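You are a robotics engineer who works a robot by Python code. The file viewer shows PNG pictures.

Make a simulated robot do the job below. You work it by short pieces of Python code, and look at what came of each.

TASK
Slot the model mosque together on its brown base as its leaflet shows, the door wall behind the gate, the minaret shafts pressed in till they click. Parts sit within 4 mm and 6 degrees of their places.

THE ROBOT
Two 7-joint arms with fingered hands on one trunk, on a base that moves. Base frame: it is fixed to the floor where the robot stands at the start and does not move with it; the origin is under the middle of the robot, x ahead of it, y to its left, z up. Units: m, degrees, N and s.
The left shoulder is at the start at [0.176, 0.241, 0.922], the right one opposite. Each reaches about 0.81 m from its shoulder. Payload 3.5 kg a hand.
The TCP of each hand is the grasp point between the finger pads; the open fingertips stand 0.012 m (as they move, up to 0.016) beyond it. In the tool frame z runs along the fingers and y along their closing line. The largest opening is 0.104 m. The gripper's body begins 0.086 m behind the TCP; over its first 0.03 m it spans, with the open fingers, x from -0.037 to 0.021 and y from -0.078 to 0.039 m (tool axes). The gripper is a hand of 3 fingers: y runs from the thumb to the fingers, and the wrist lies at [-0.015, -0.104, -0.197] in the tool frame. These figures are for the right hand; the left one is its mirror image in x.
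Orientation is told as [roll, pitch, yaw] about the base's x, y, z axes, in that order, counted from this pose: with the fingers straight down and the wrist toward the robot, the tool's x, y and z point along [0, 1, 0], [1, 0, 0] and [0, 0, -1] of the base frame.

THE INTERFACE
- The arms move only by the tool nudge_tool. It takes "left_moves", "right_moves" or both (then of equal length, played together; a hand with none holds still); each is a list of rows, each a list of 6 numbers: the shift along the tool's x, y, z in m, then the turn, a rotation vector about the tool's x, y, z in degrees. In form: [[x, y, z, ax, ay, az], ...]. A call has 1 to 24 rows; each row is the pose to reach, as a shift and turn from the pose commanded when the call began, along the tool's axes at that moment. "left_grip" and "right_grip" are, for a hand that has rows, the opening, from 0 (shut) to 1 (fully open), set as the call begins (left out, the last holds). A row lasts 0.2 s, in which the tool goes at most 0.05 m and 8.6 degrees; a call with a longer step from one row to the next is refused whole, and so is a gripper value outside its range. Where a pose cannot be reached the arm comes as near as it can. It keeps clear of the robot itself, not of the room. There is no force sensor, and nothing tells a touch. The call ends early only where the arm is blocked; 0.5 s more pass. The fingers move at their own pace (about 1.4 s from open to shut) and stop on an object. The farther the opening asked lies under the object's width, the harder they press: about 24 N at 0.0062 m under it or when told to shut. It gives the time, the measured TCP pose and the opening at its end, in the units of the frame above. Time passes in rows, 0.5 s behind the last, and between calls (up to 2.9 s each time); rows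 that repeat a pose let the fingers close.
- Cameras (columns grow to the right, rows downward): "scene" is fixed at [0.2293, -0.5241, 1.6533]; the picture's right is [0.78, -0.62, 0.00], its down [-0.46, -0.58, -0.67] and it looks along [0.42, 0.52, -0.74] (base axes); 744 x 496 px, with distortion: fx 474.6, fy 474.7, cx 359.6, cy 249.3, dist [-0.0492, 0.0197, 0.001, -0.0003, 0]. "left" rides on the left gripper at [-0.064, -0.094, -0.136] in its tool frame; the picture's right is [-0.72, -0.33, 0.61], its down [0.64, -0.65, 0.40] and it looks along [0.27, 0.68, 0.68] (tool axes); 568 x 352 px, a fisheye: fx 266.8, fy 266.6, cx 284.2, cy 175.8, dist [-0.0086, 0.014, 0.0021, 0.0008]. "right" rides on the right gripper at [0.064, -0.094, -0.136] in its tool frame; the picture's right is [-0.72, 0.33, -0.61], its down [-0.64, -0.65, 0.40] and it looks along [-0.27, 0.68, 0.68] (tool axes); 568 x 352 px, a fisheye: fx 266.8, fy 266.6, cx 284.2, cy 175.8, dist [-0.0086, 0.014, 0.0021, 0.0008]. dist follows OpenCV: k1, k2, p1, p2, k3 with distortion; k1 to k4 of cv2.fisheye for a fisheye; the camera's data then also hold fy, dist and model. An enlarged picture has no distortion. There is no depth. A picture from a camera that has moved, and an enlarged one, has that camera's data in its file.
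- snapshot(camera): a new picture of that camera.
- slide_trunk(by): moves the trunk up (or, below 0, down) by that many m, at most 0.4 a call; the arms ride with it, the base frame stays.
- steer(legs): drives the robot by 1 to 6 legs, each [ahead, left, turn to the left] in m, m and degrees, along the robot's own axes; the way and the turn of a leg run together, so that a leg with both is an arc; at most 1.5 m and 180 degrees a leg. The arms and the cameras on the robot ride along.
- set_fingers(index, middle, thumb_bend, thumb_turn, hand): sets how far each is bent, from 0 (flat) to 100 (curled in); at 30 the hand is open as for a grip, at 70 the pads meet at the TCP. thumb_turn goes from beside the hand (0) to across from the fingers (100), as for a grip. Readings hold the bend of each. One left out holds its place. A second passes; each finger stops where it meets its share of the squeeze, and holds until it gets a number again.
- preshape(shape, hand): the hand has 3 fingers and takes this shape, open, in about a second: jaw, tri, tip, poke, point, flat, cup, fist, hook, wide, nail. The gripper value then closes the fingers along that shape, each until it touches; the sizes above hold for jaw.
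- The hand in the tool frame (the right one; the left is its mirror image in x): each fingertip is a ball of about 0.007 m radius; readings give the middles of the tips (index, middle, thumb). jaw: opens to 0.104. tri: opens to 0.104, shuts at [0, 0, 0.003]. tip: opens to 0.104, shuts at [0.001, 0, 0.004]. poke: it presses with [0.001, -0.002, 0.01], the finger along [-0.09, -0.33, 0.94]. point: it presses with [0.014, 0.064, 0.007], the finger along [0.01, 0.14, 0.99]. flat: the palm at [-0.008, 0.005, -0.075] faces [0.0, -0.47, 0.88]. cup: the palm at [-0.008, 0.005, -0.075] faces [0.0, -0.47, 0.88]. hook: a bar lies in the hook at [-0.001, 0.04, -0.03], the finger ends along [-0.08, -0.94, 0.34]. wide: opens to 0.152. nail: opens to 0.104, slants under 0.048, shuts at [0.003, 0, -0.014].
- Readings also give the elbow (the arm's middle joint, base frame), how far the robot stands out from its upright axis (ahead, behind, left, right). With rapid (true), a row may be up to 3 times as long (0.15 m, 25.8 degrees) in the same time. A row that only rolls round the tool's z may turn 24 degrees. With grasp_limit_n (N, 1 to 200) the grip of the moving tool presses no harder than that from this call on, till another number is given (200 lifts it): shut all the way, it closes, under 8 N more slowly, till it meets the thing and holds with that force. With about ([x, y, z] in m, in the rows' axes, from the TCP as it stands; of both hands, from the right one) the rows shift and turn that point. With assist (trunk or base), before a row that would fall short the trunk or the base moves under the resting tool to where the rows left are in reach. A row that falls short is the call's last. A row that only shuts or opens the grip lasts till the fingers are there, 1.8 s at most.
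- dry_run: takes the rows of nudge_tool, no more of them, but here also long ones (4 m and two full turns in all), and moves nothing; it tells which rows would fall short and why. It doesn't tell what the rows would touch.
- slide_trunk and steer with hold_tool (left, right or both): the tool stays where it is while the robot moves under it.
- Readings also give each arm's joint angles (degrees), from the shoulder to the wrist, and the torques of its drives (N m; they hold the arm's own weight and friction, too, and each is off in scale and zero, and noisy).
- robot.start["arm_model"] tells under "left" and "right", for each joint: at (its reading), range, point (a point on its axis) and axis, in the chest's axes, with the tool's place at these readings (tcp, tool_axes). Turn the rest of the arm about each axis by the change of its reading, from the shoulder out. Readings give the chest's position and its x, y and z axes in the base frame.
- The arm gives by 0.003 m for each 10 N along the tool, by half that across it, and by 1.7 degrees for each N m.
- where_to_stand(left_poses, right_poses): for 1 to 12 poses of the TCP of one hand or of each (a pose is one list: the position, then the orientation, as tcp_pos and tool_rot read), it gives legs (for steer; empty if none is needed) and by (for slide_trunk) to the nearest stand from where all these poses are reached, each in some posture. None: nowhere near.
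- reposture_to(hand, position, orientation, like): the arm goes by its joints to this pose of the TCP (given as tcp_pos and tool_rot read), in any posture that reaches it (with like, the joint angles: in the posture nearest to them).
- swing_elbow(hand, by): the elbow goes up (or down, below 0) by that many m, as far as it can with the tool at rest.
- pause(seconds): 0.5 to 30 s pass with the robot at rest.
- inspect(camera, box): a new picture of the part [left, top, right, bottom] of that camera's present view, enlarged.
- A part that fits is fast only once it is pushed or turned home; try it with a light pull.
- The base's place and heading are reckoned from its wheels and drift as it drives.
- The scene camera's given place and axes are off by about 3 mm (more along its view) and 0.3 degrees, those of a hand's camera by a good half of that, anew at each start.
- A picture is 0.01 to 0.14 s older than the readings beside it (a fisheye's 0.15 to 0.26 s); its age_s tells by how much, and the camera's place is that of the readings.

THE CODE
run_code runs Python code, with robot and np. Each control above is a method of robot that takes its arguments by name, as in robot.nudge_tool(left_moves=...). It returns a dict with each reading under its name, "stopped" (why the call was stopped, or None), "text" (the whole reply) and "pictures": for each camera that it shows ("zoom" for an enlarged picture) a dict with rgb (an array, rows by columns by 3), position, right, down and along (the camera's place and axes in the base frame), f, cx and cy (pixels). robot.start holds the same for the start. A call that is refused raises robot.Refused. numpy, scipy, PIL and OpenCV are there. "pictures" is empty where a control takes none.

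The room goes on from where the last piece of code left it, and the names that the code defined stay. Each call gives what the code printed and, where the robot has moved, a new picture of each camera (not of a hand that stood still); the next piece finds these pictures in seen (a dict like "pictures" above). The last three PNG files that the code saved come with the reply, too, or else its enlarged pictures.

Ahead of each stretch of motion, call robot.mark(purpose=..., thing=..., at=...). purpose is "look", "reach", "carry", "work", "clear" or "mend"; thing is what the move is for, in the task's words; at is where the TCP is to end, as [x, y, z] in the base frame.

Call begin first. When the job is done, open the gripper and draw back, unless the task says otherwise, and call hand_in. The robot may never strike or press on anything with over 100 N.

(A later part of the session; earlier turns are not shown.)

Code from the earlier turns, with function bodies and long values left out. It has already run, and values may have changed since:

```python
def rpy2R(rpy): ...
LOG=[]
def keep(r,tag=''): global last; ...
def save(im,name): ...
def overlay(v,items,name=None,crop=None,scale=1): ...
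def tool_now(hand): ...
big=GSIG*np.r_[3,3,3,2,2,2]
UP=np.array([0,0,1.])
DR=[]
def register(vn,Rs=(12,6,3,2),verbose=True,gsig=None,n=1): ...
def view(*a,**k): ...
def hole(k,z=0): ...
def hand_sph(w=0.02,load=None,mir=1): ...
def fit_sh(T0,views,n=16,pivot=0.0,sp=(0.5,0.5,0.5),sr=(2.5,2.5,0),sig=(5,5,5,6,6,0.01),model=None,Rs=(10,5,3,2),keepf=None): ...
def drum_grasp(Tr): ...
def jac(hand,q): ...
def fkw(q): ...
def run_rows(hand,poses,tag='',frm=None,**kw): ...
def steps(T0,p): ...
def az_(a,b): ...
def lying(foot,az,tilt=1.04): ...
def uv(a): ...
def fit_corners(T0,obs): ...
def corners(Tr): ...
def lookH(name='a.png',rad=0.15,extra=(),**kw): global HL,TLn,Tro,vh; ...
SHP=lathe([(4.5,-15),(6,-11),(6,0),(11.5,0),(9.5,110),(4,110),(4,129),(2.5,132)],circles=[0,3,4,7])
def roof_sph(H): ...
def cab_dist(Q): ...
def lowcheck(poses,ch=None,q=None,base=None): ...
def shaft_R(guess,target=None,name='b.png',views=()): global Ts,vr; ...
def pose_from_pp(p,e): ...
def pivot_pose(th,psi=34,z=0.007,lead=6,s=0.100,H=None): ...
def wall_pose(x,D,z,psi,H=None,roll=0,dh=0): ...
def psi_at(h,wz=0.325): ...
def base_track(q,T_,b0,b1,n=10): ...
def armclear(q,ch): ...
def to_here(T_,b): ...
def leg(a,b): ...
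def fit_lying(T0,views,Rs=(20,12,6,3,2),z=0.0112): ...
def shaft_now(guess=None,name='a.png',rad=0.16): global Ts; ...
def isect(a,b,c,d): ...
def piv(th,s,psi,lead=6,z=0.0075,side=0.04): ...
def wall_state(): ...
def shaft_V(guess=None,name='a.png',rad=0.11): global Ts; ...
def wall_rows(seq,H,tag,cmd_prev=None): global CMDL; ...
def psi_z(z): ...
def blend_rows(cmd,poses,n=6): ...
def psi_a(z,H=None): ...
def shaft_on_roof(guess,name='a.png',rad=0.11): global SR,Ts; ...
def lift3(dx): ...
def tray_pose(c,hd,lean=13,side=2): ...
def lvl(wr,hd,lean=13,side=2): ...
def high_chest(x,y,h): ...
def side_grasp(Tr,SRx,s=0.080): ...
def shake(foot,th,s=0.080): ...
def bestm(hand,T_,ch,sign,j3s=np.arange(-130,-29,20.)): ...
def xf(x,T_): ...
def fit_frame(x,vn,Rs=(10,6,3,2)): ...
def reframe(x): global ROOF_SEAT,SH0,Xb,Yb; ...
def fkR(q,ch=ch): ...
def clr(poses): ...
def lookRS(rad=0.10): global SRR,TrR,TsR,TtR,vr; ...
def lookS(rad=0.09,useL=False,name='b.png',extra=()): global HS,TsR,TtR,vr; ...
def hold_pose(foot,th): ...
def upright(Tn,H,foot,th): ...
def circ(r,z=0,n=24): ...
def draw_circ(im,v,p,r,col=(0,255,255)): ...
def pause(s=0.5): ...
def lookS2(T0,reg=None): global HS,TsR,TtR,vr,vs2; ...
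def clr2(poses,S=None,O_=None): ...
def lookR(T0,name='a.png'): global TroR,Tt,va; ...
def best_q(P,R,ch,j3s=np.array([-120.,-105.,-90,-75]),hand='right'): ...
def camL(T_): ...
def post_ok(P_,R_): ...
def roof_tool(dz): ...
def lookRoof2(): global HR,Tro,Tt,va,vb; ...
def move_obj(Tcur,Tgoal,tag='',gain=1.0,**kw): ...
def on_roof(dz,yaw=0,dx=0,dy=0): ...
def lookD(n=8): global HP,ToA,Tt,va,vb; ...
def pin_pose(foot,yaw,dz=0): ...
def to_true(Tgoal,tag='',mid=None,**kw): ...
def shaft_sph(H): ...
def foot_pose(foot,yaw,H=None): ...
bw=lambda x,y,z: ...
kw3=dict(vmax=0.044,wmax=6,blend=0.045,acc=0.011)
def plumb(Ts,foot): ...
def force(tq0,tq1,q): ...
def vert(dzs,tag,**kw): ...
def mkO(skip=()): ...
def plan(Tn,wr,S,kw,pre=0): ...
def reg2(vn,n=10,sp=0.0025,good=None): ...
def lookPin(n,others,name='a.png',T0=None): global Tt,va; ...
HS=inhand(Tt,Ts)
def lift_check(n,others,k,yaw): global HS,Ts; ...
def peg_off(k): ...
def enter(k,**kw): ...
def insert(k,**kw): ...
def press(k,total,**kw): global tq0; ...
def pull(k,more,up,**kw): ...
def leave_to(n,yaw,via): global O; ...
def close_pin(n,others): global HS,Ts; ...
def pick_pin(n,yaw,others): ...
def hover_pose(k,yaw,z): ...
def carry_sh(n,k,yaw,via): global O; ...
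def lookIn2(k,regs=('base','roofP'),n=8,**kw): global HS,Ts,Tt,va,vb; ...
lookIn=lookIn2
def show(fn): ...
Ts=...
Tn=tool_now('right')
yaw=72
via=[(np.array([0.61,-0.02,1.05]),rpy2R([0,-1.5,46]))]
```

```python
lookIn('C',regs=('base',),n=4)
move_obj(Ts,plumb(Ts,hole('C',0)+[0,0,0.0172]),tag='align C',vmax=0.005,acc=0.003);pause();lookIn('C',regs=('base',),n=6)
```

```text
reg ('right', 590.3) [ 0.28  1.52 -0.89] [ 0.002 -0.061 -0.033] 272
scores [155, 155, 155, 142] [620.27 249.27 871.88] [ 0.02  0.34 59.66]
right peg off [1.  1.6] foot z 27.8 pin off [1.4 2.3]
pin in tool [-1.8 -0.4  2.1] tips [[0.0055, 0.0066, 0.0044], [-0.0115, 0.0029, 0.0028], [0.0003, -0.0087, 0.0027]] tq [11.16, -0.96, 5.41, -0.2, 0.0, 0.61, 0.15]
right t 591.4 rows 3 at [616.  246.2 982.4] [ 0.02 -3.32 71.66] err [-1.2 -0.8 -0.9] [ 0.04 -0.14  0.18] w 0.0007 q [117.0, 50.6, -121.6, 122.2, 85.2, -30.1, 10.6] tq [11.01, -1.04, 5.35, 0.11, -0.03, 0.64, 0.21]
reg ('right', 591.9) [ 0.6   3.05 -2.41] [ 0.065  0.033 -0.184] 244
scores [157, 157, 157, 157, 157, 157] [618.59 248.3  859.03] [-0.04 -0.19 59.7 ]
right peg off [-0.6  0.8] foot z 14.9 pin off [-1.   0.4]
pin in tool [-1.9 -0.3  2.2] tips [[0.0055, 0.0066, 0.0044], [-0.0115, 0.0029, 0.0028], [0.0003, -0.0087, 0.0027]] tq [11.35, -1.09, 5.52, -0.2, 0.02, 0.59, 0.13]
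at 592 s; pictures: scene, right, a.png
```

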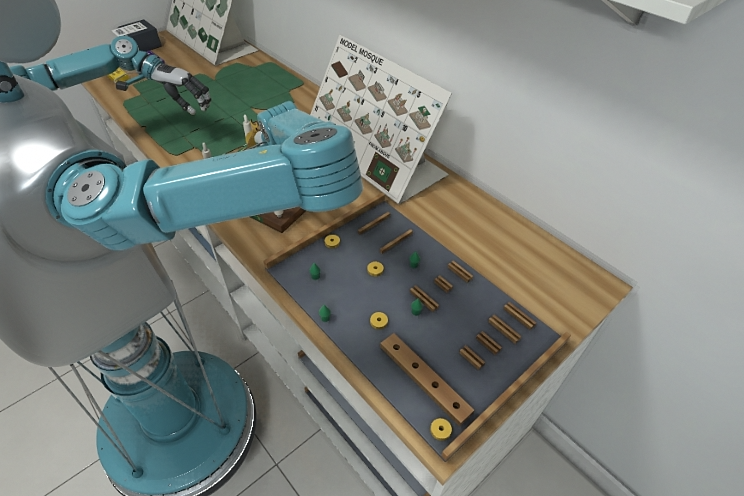

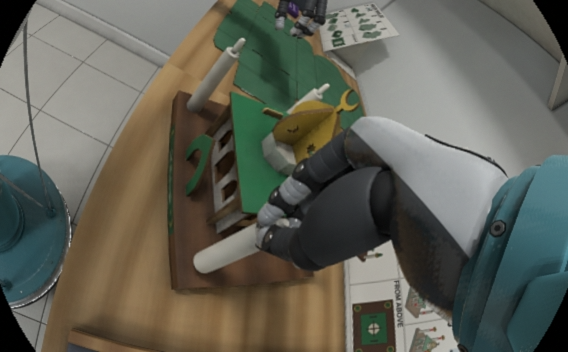

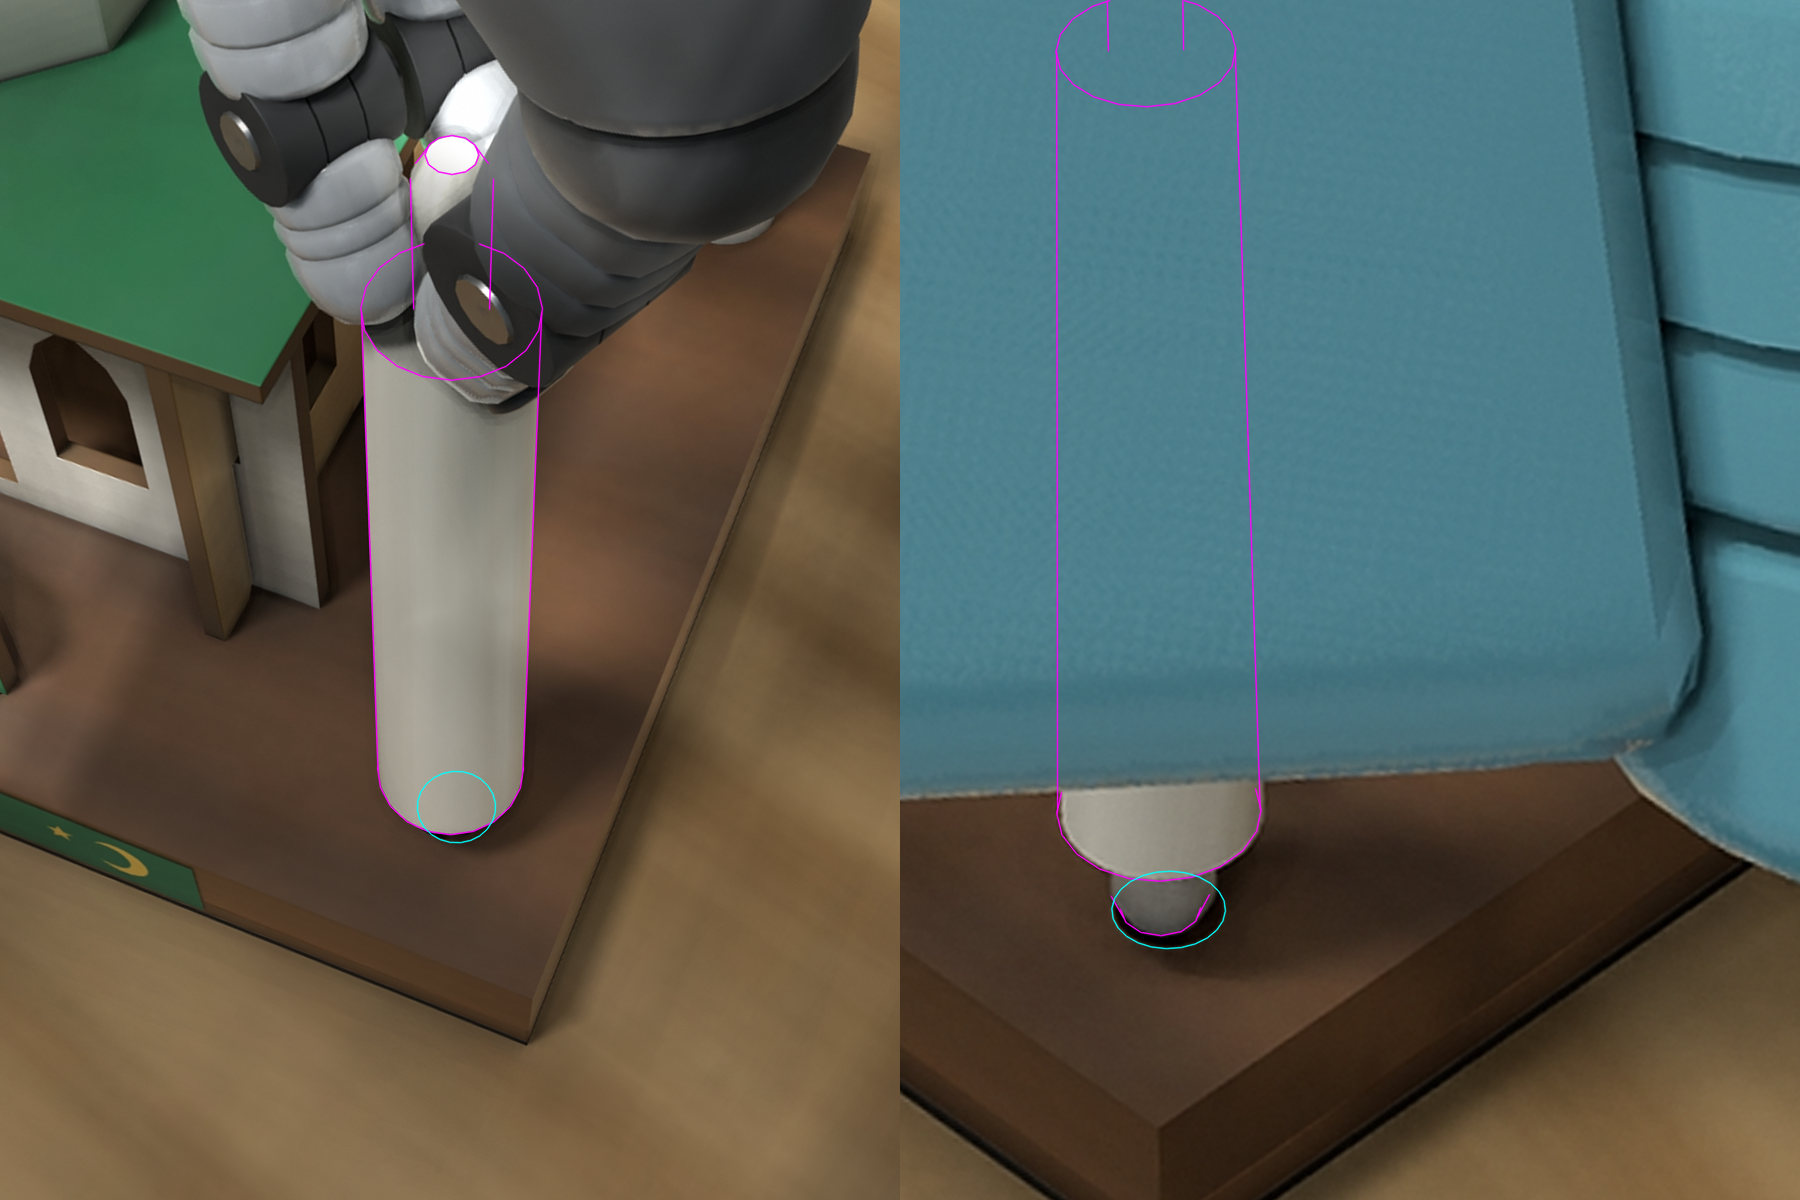

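```python
tq0=last['right_joint torques']
def shift(ds,tag,**kw):
    Tn=tool_now('right');rows=[[float(x) for x in np.r_[Tn[1].T@np.array(d),0,0,0]] for d in ds]
    r=keep(robot.nudge_tool(right_moves=rows,**kw),tag);DR.clear()
    print(tag,'t',r['clock'],'tcp',r['right_tcp_pos'],'tips',r['right_fingertips'],'force',force(tq0,r['right_joint torques'],r['right_joint angles']));return r
shift([[0.0005,-0.0005,-0.0015],[0.0007,-0.0006,-0.0035],[0.0007,-0.0006,-0.0055]],'enter C');pause();lookIn('C',regs=('base',),n=4)
```

```text
enter C t 592.9 tcp [0.617, 0.2461, 0.9801] tips [[0.0055, 0.0066, 0.0044], [-0.0106, 0.0023, 0.0026], [0.0003, -0.0087, 0.0027]] force [-0.  -0.1 -4.8]
reg ('right', 593.4) [ 0.54  3.47 -2.9 ] [ 0.055  0.021 -0.08 ] 251
scores [151, 151, 151, 151] [619.86 247.41 856.36] [-0.04  0.13 59.66]
right peg off [ 0.6 -0.2] foot z 12.2 pin off [0.7 0.1]
pin in tool [-2.  -0.2  1.1] tips [[0.0055, 0.0066, 0.0044], [-0.0106, 0.0023, 0.0026], [0.0003, -0.0087, 0.0027]] tq [9.27, -1.59, 3.63, 0.06, -0.04, 0.0, 0.09]
at 593 s; pictures: scene, a.png
```

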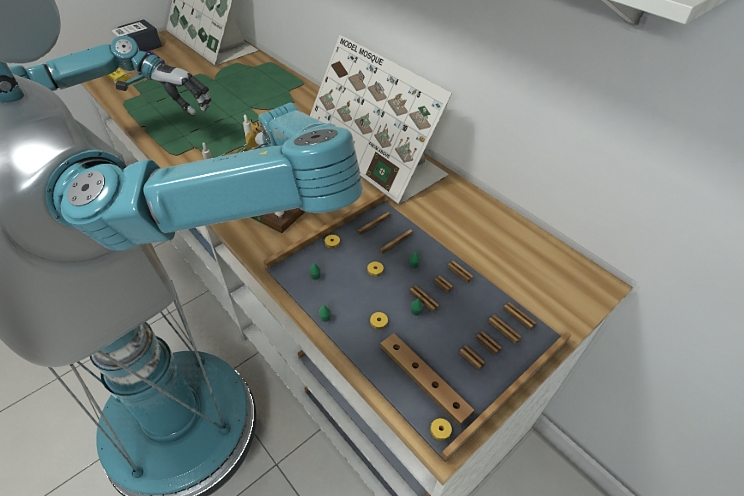

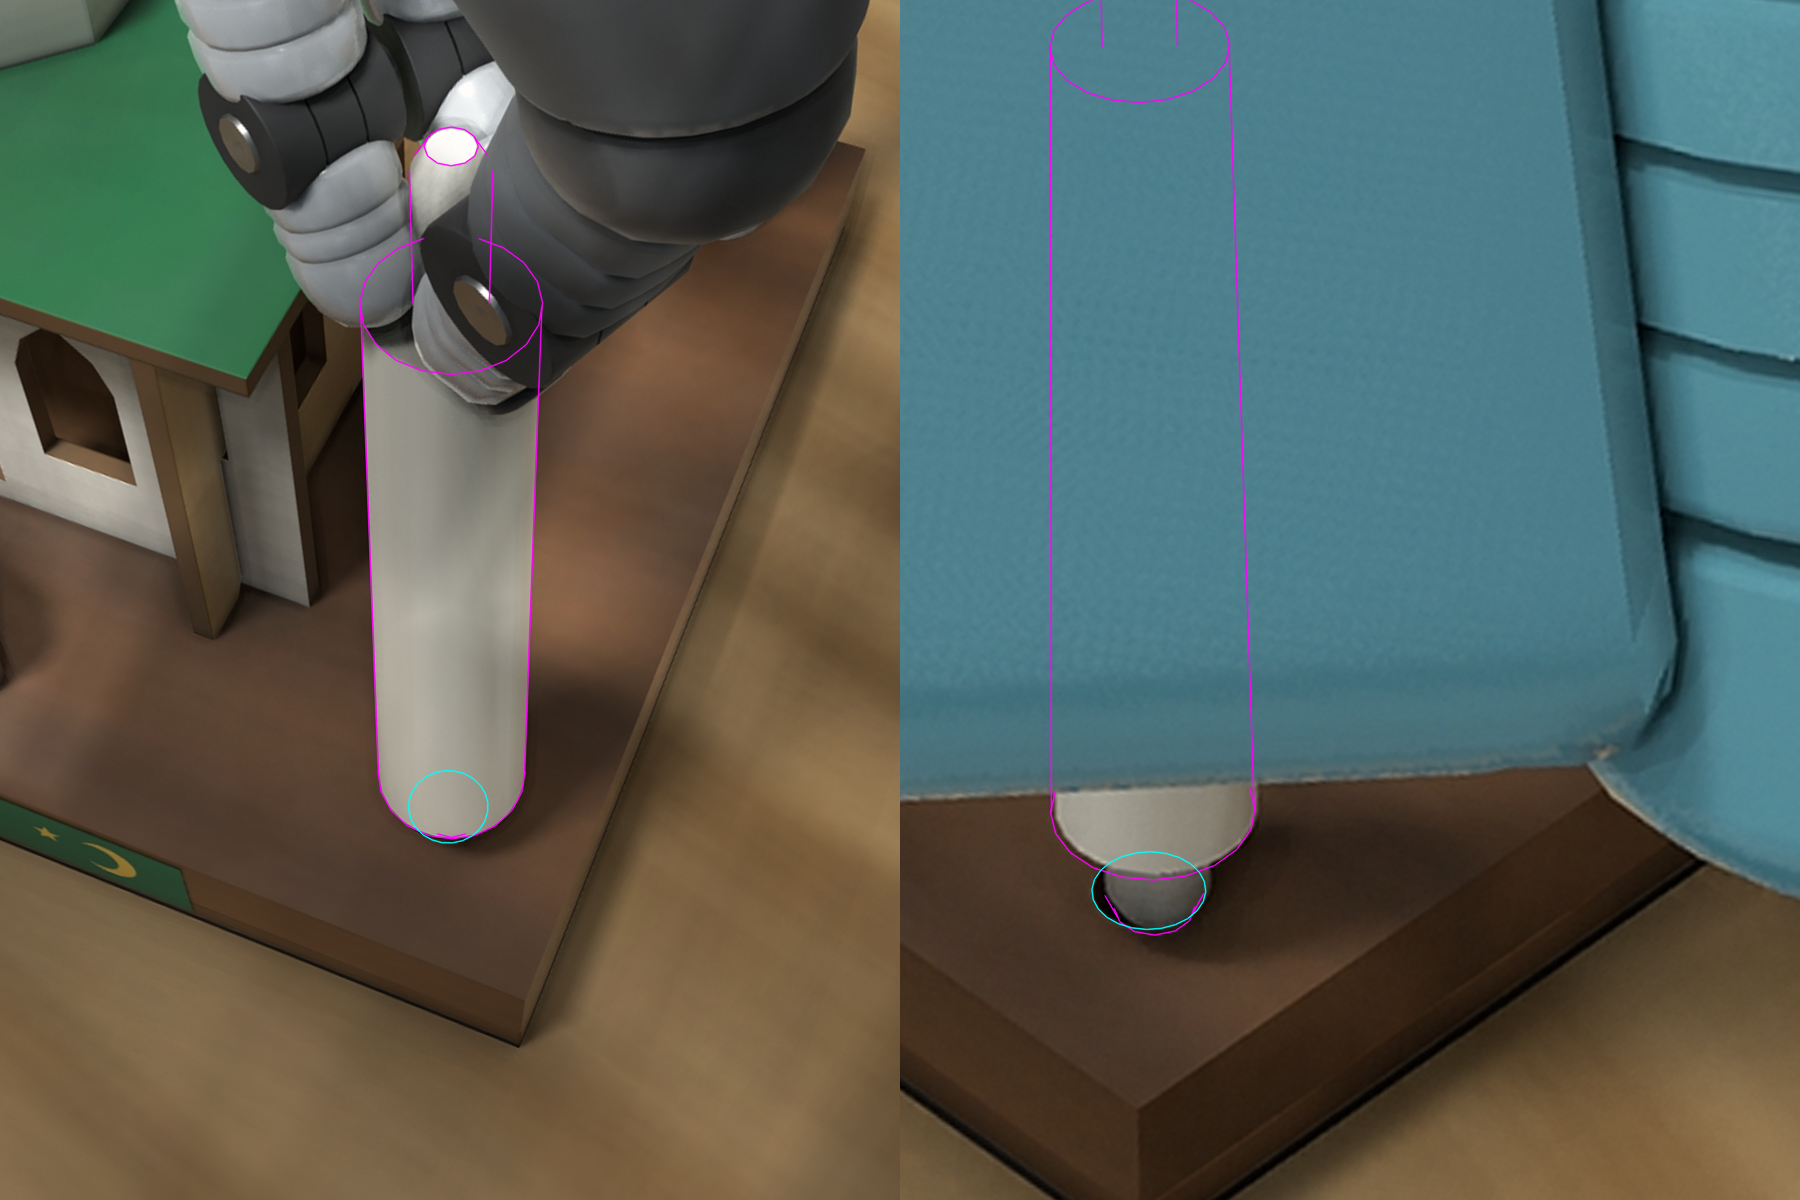

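```python
shift([[-0.0005,0.0004,0.0],[-0.0009,0.0006,-0.0005]],'centre C');pause();lookIn('C',regs=('base',),n=4)
```

```text
centre C t 593.8 tcp [0.6172, 0.2461, 0.9801] tips [[0.0055, 0.0066, 0.0044], [-0.0106, 0.0023, 0.0026], [0.0003, -0.0087, 0.0027]] force [ 0.3  1.3 -6.2]
reg ('right', 594.3) [ 0.41  2.76 -3.72] [ 0.048  0.039 -0.248] 247
scores [150, 150, 150, 150] [619.83 247.4  856.38] [-0.47  0.29 59.65]
right peg off [ 0.6 -0.3] foot z 12.3 pin off [0.  0.8]
pin in tool [-1.9 -0.3  0.8] tips [[0.0055, 0.0066, 0.0044], [-0.0106, 0.0023, 0.0026], [0.0003, -0.0087, 0.0027]] tq [9.58, -1.53, 3.75, 0.0, -0.06, 0.06, 0.1]
at 594 s; pictures: scene, a.png
```

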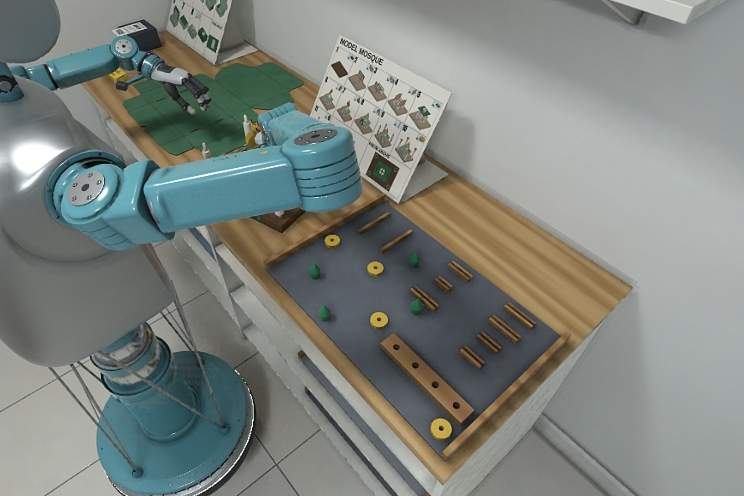

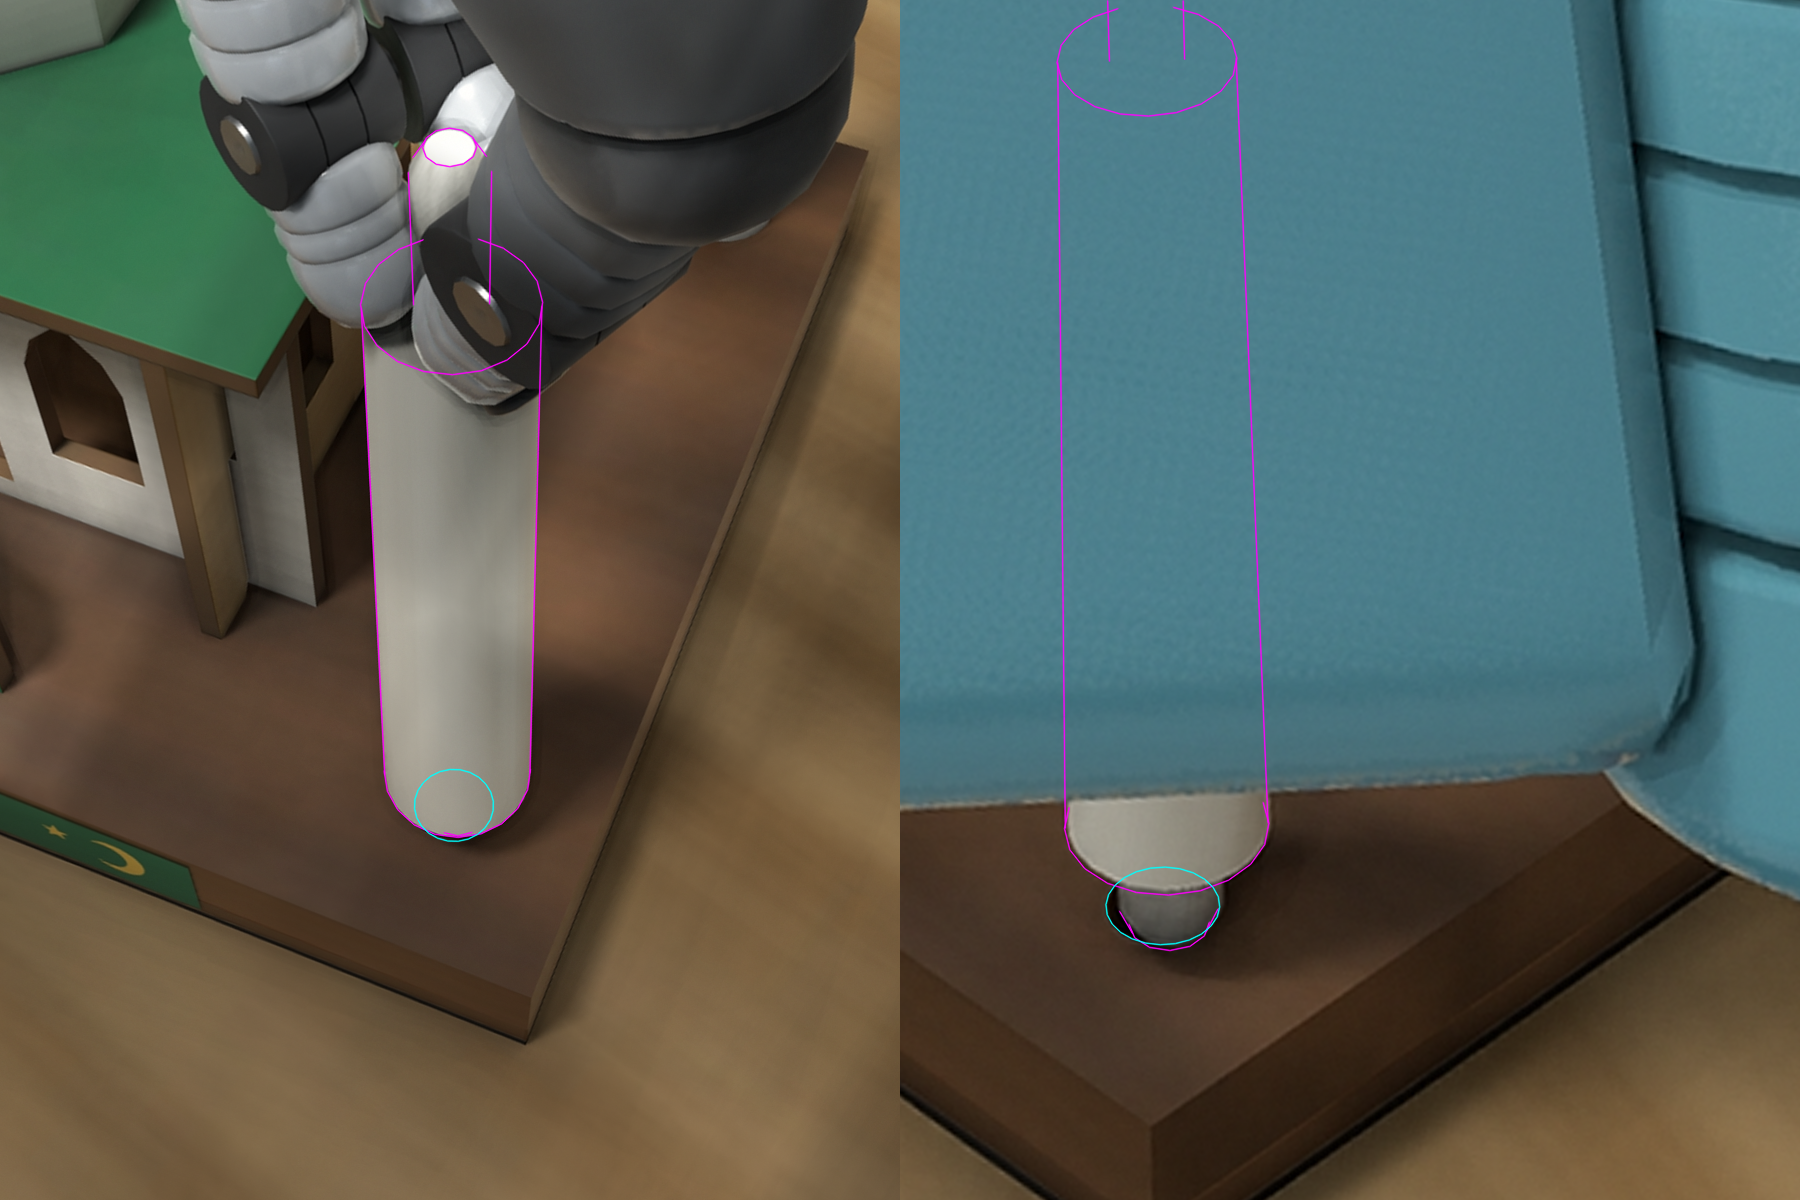

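```python
shift([[0.0002,-0.0002,0.002],[0.0003,-0.0003,0.0034]],'ease C');pause();lookIn('C',regs=('base',),n=4)
```

```text
ease C t 595.0 tcp [0.6165, 0.2453, 0.9816] tips [[0.0055, 0.0066, 0.0044], [-0.0108, 0.0028, 0.0027], [0.0003, -0.0087, 0.0027]] force [ 0.2  0.7 -0.8]
reg ('right', 595.5) [-0.63  2.94 -3.04] [ 0.061  0.055 -0.221] 245
scores [150, 150, 150, 150] [619.32 247.01 858.16] [-0.6   0.09 59.69]
right peg off [ 0.2 -0.6] foot z 14.0 pin off [-0.9  0.2]
pin in tool [-2.  -0.2  1.7] tips [[0.0055, 0.0066, 0.0044], [-0.0108, 0.0028, 0.0027], [0.0003, -0.0087, 0.0027]] tq [11.14, -1.58, 5.51, -0.15, -0.01, 0.62, 0.17]
at 596 s; pictures: scene, a.png
```

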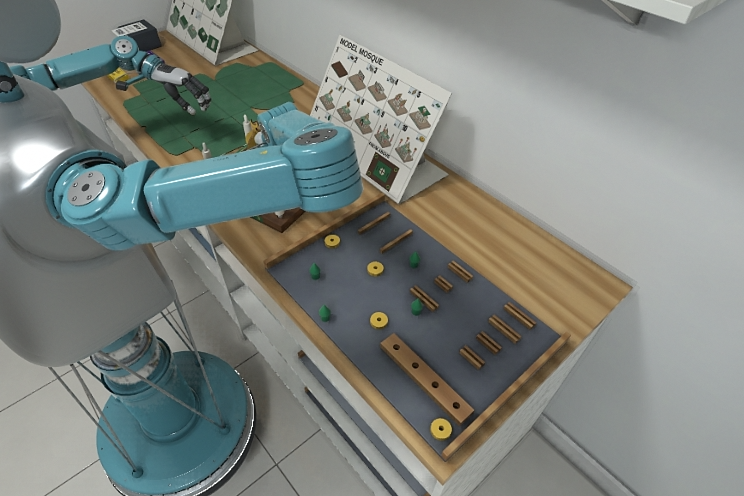

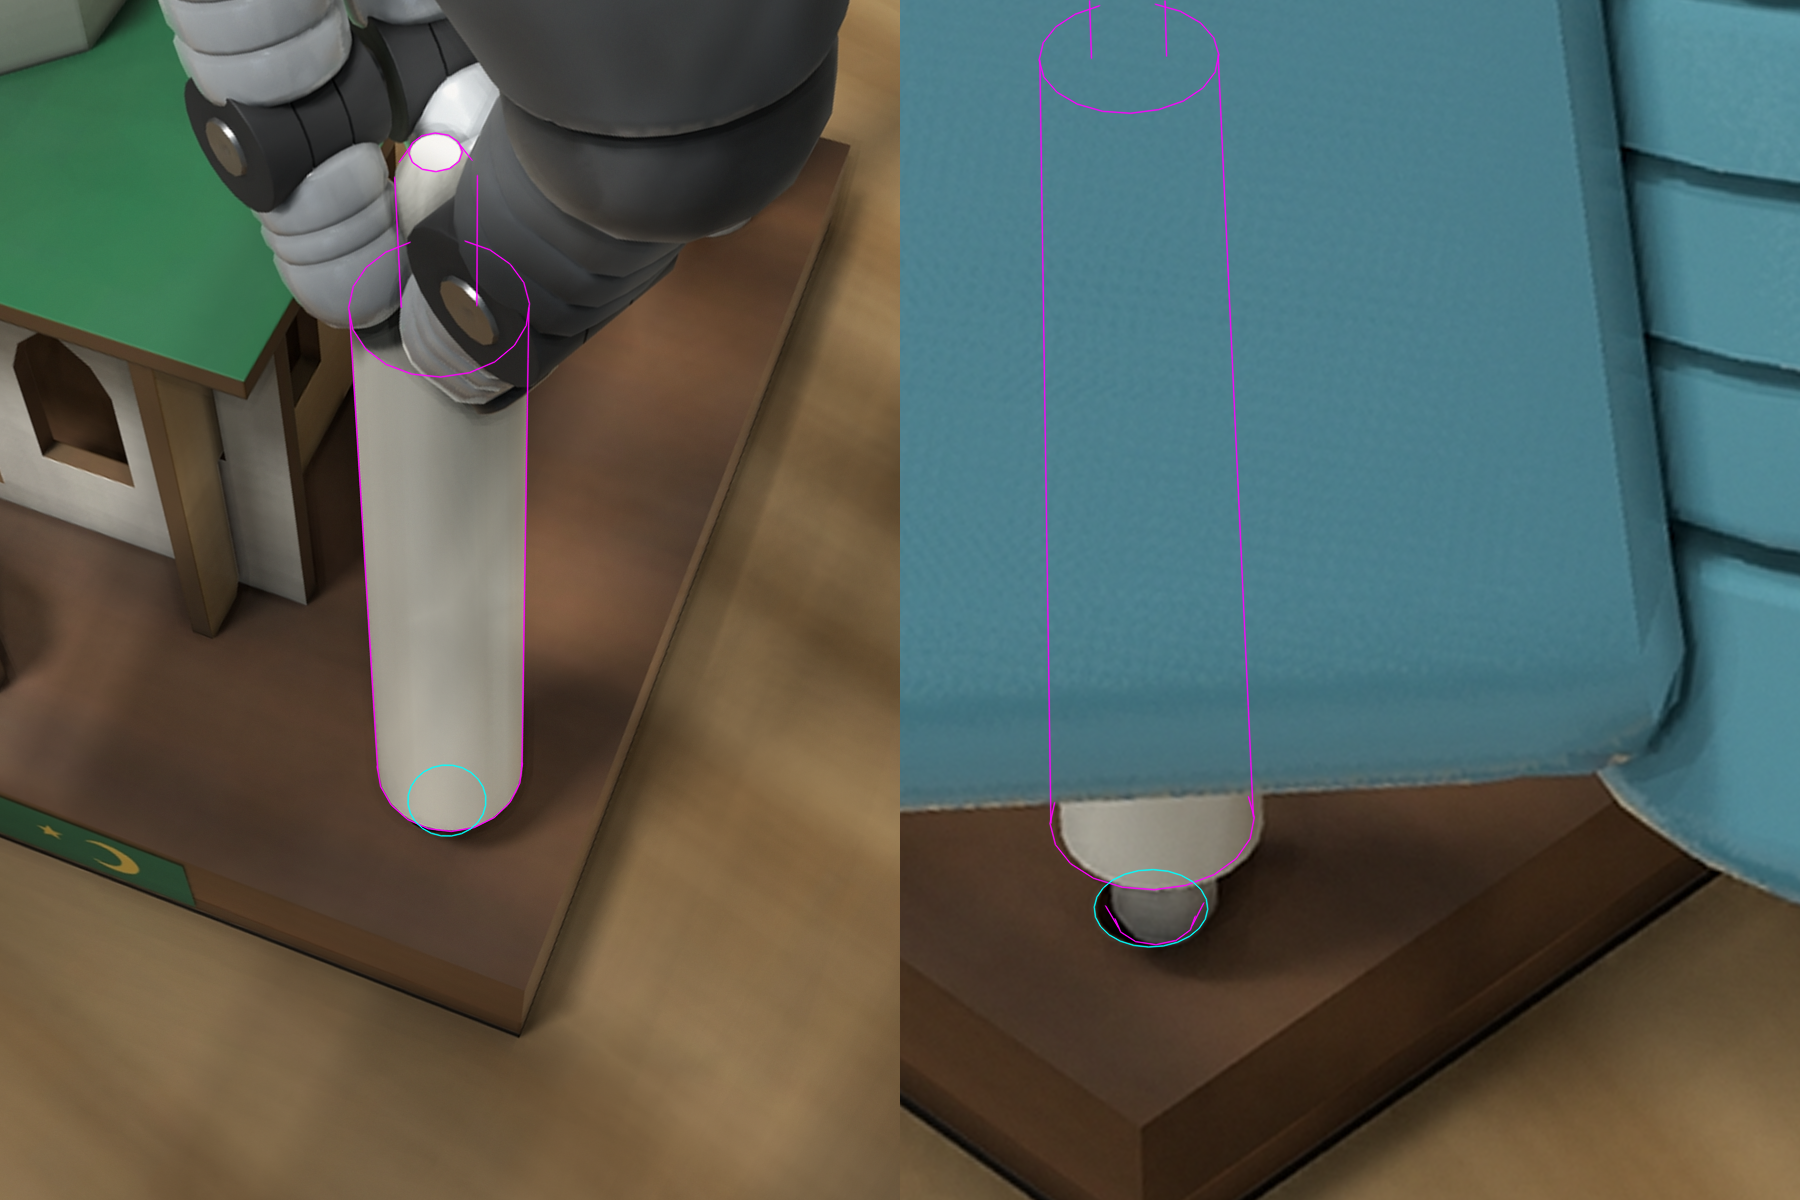

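```python
h=hole('C',0)
vy=view('scene',h+[0,0,0.008],0.022,W=900,H=900,up=UP);vy['occ']=False
vb=view('left',h+[0,0,0.07],0.14,W=1300,H=1200,up=UP);register([(vb,['base','roofP','gateP'])],gsig=big,n=4)
vl=view('left',h+[0,0,0.012],0.03,W=900,H=900,up=UP);vl['occ']=False
vz=view('right',h+[0,0,0.05],0.06,W=900,H=1200,up=UP);vz['occ']=False
T2=fit_sh(Ts,[vz,vy,vl],n=4,pivot=0.119,sp=(0.3,0.3,0.4),sr=(.7,.7,0),model=SHP,Rs=(10,5,3,2),sig=(3,3,2,4,4,0.01))
print(np.round((T2[0]-T2[1][:,2]*0.013-h)*1000,1))
save(np.hstack([draw_circ(overlay(v_,[(SHP,T2,(255,0,255))]),v_,h,0.0065) for v_ in (vy,vl)]),'a.png')
```

```text
reg ('left', 595.5) [ 1.85 -0.9   0.61] [ 0.042  0.159 -0.202] 354
scores [212, 212, 161, 119] [618.92 246.66 858.12] [-0.53  0.33 59.68]
[-0.3 -1.   1. ]
at 596 s; pictures: a.png
```

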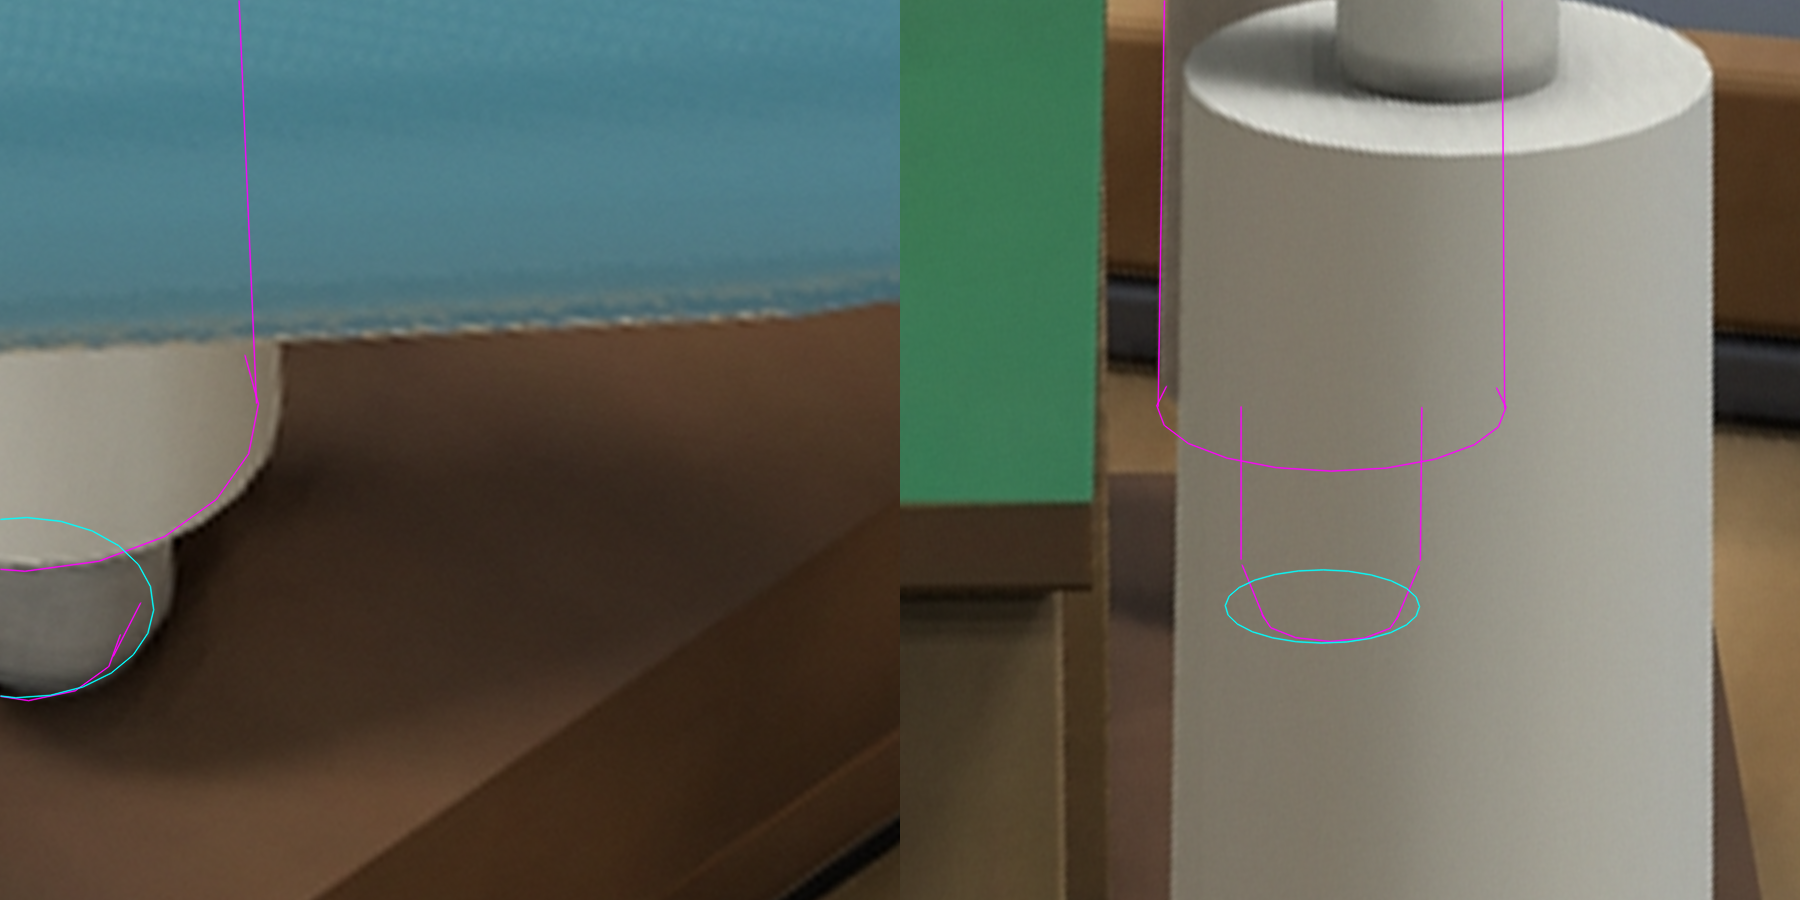

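```python
shift([[-0.0013,0.0005,0.0]],'centre C');pause();lookIn('C',regs=('base',),n=4)
```

```text
centre C t 596.0 tcp [0.6164, 0.2471, 0.9808] tips [[0.0055, 0.0066, 0.0044], [-0.0108, 0.0028, 0.0027], [0.0003, -0.0087, 0.0027]] force [-0.2  1.2 -1.2]
reg ('right', 596.5) [ 0.75  0.57 -3.32] [ 0.064  0.038 -0.145] 240
scores [153, 153, 153, 153] [618.83 247.45 857.71] [-0.64  0.17 59.72]
right peg off [-0.3 -0.2] foot z 13.6 pin off [-1.4  0.9]
pin in tool [-2.1 -0.1  1.8] tips [[0.0055, 0.0066, 0.0044], [-0.0108, 0.0028, 0.0027], [0.0003, -0.0087, 0.0027]] tq [11.17, -1.12, 5.35, 0.03, 0.01, 0.61, 0.13]
at 597 s; pictures: scene, a.png
```

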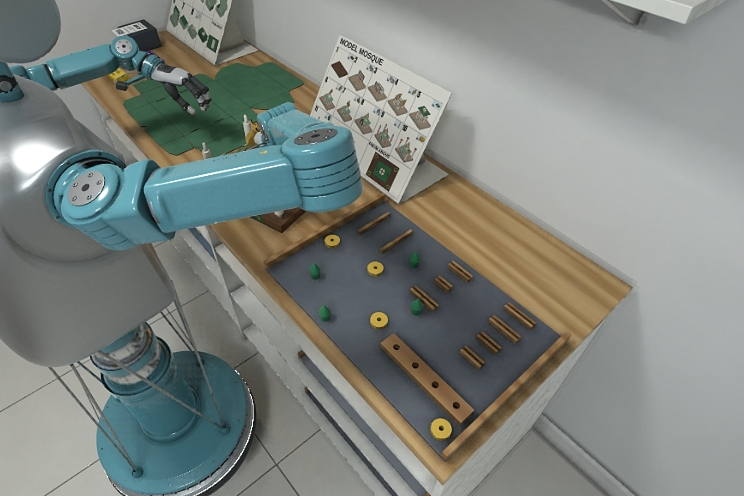

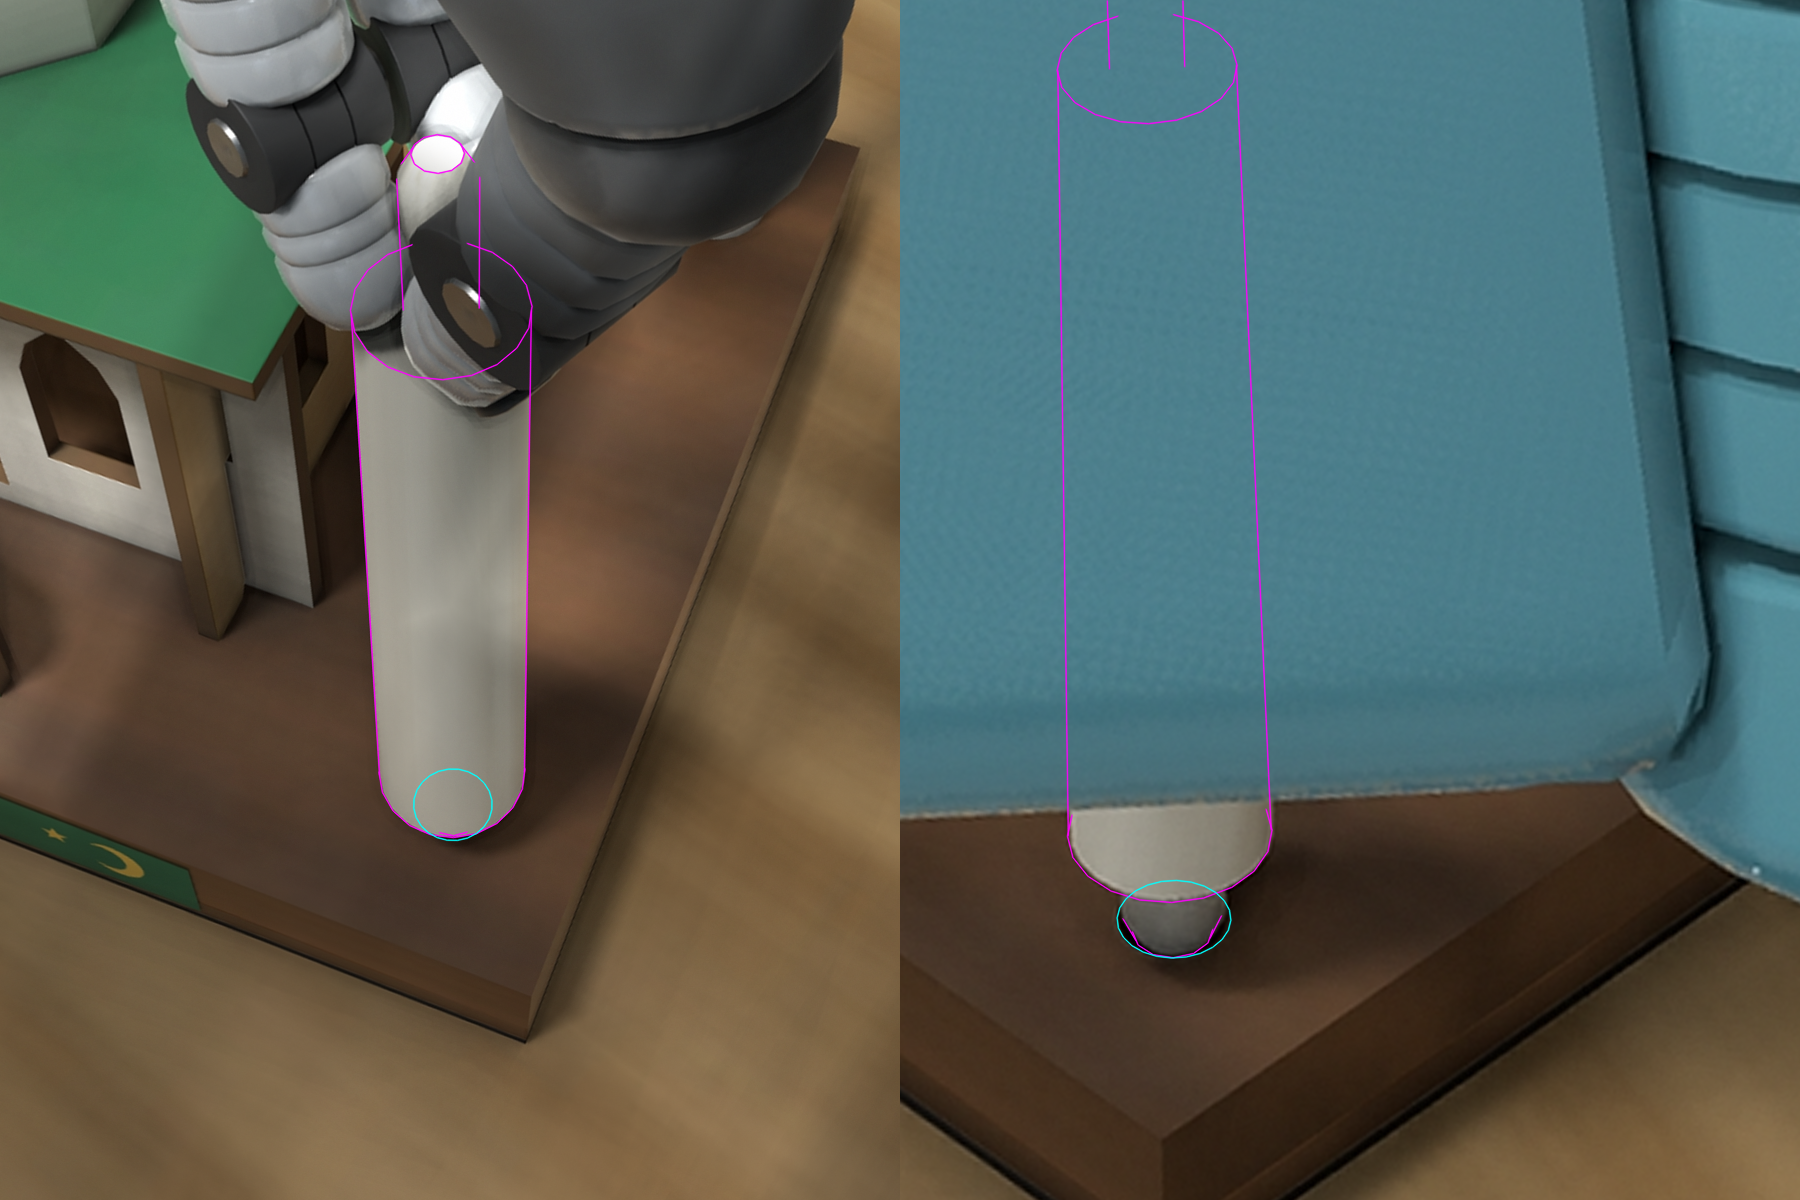

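```python
tq0=last['right_joint torques']
shift([[-0.0001,0.0001,-0.0015],[-0.0002,0.0001,-0.0033],[-0.0002,0.0001,-0.005]],'enter C');pause();lookIn('C',regs=('base',),n=4)
```

```text
enter C t 597.4 tcp [0.6154, 0.2457, 0.9759] tips [[0.0055, 0.0066, 0.0044], [-0.0108, 0.0028, 0.0027], [0.0003, -0.0087, 0.0027]] force [ 0.   0.2 -0.5]
reg ('right', 597.9) [-0.65  2.77 -1.75] [ 0.037  0.032 -0.206] 236
scores [148, 148, 135, 135] [619.91 249.18 851.19] [-0.66 -0.77 59.72]
right peg off [0.9 1.7] foot z 7.1 pin off [-1.3  0.9]
pin in tool [-2.2 -0.   1.9] tips [[0.0055, 0.0066, 0.0044], [-0.0108, 0.0028, 0.0027], [0.0003, -0.0087, 0.0027]] tq [11.23, -0.84, 5.32, -0.02, 0.01, 0.6, 0.14]
at 598 s; pictures: scene, right, a.png
```

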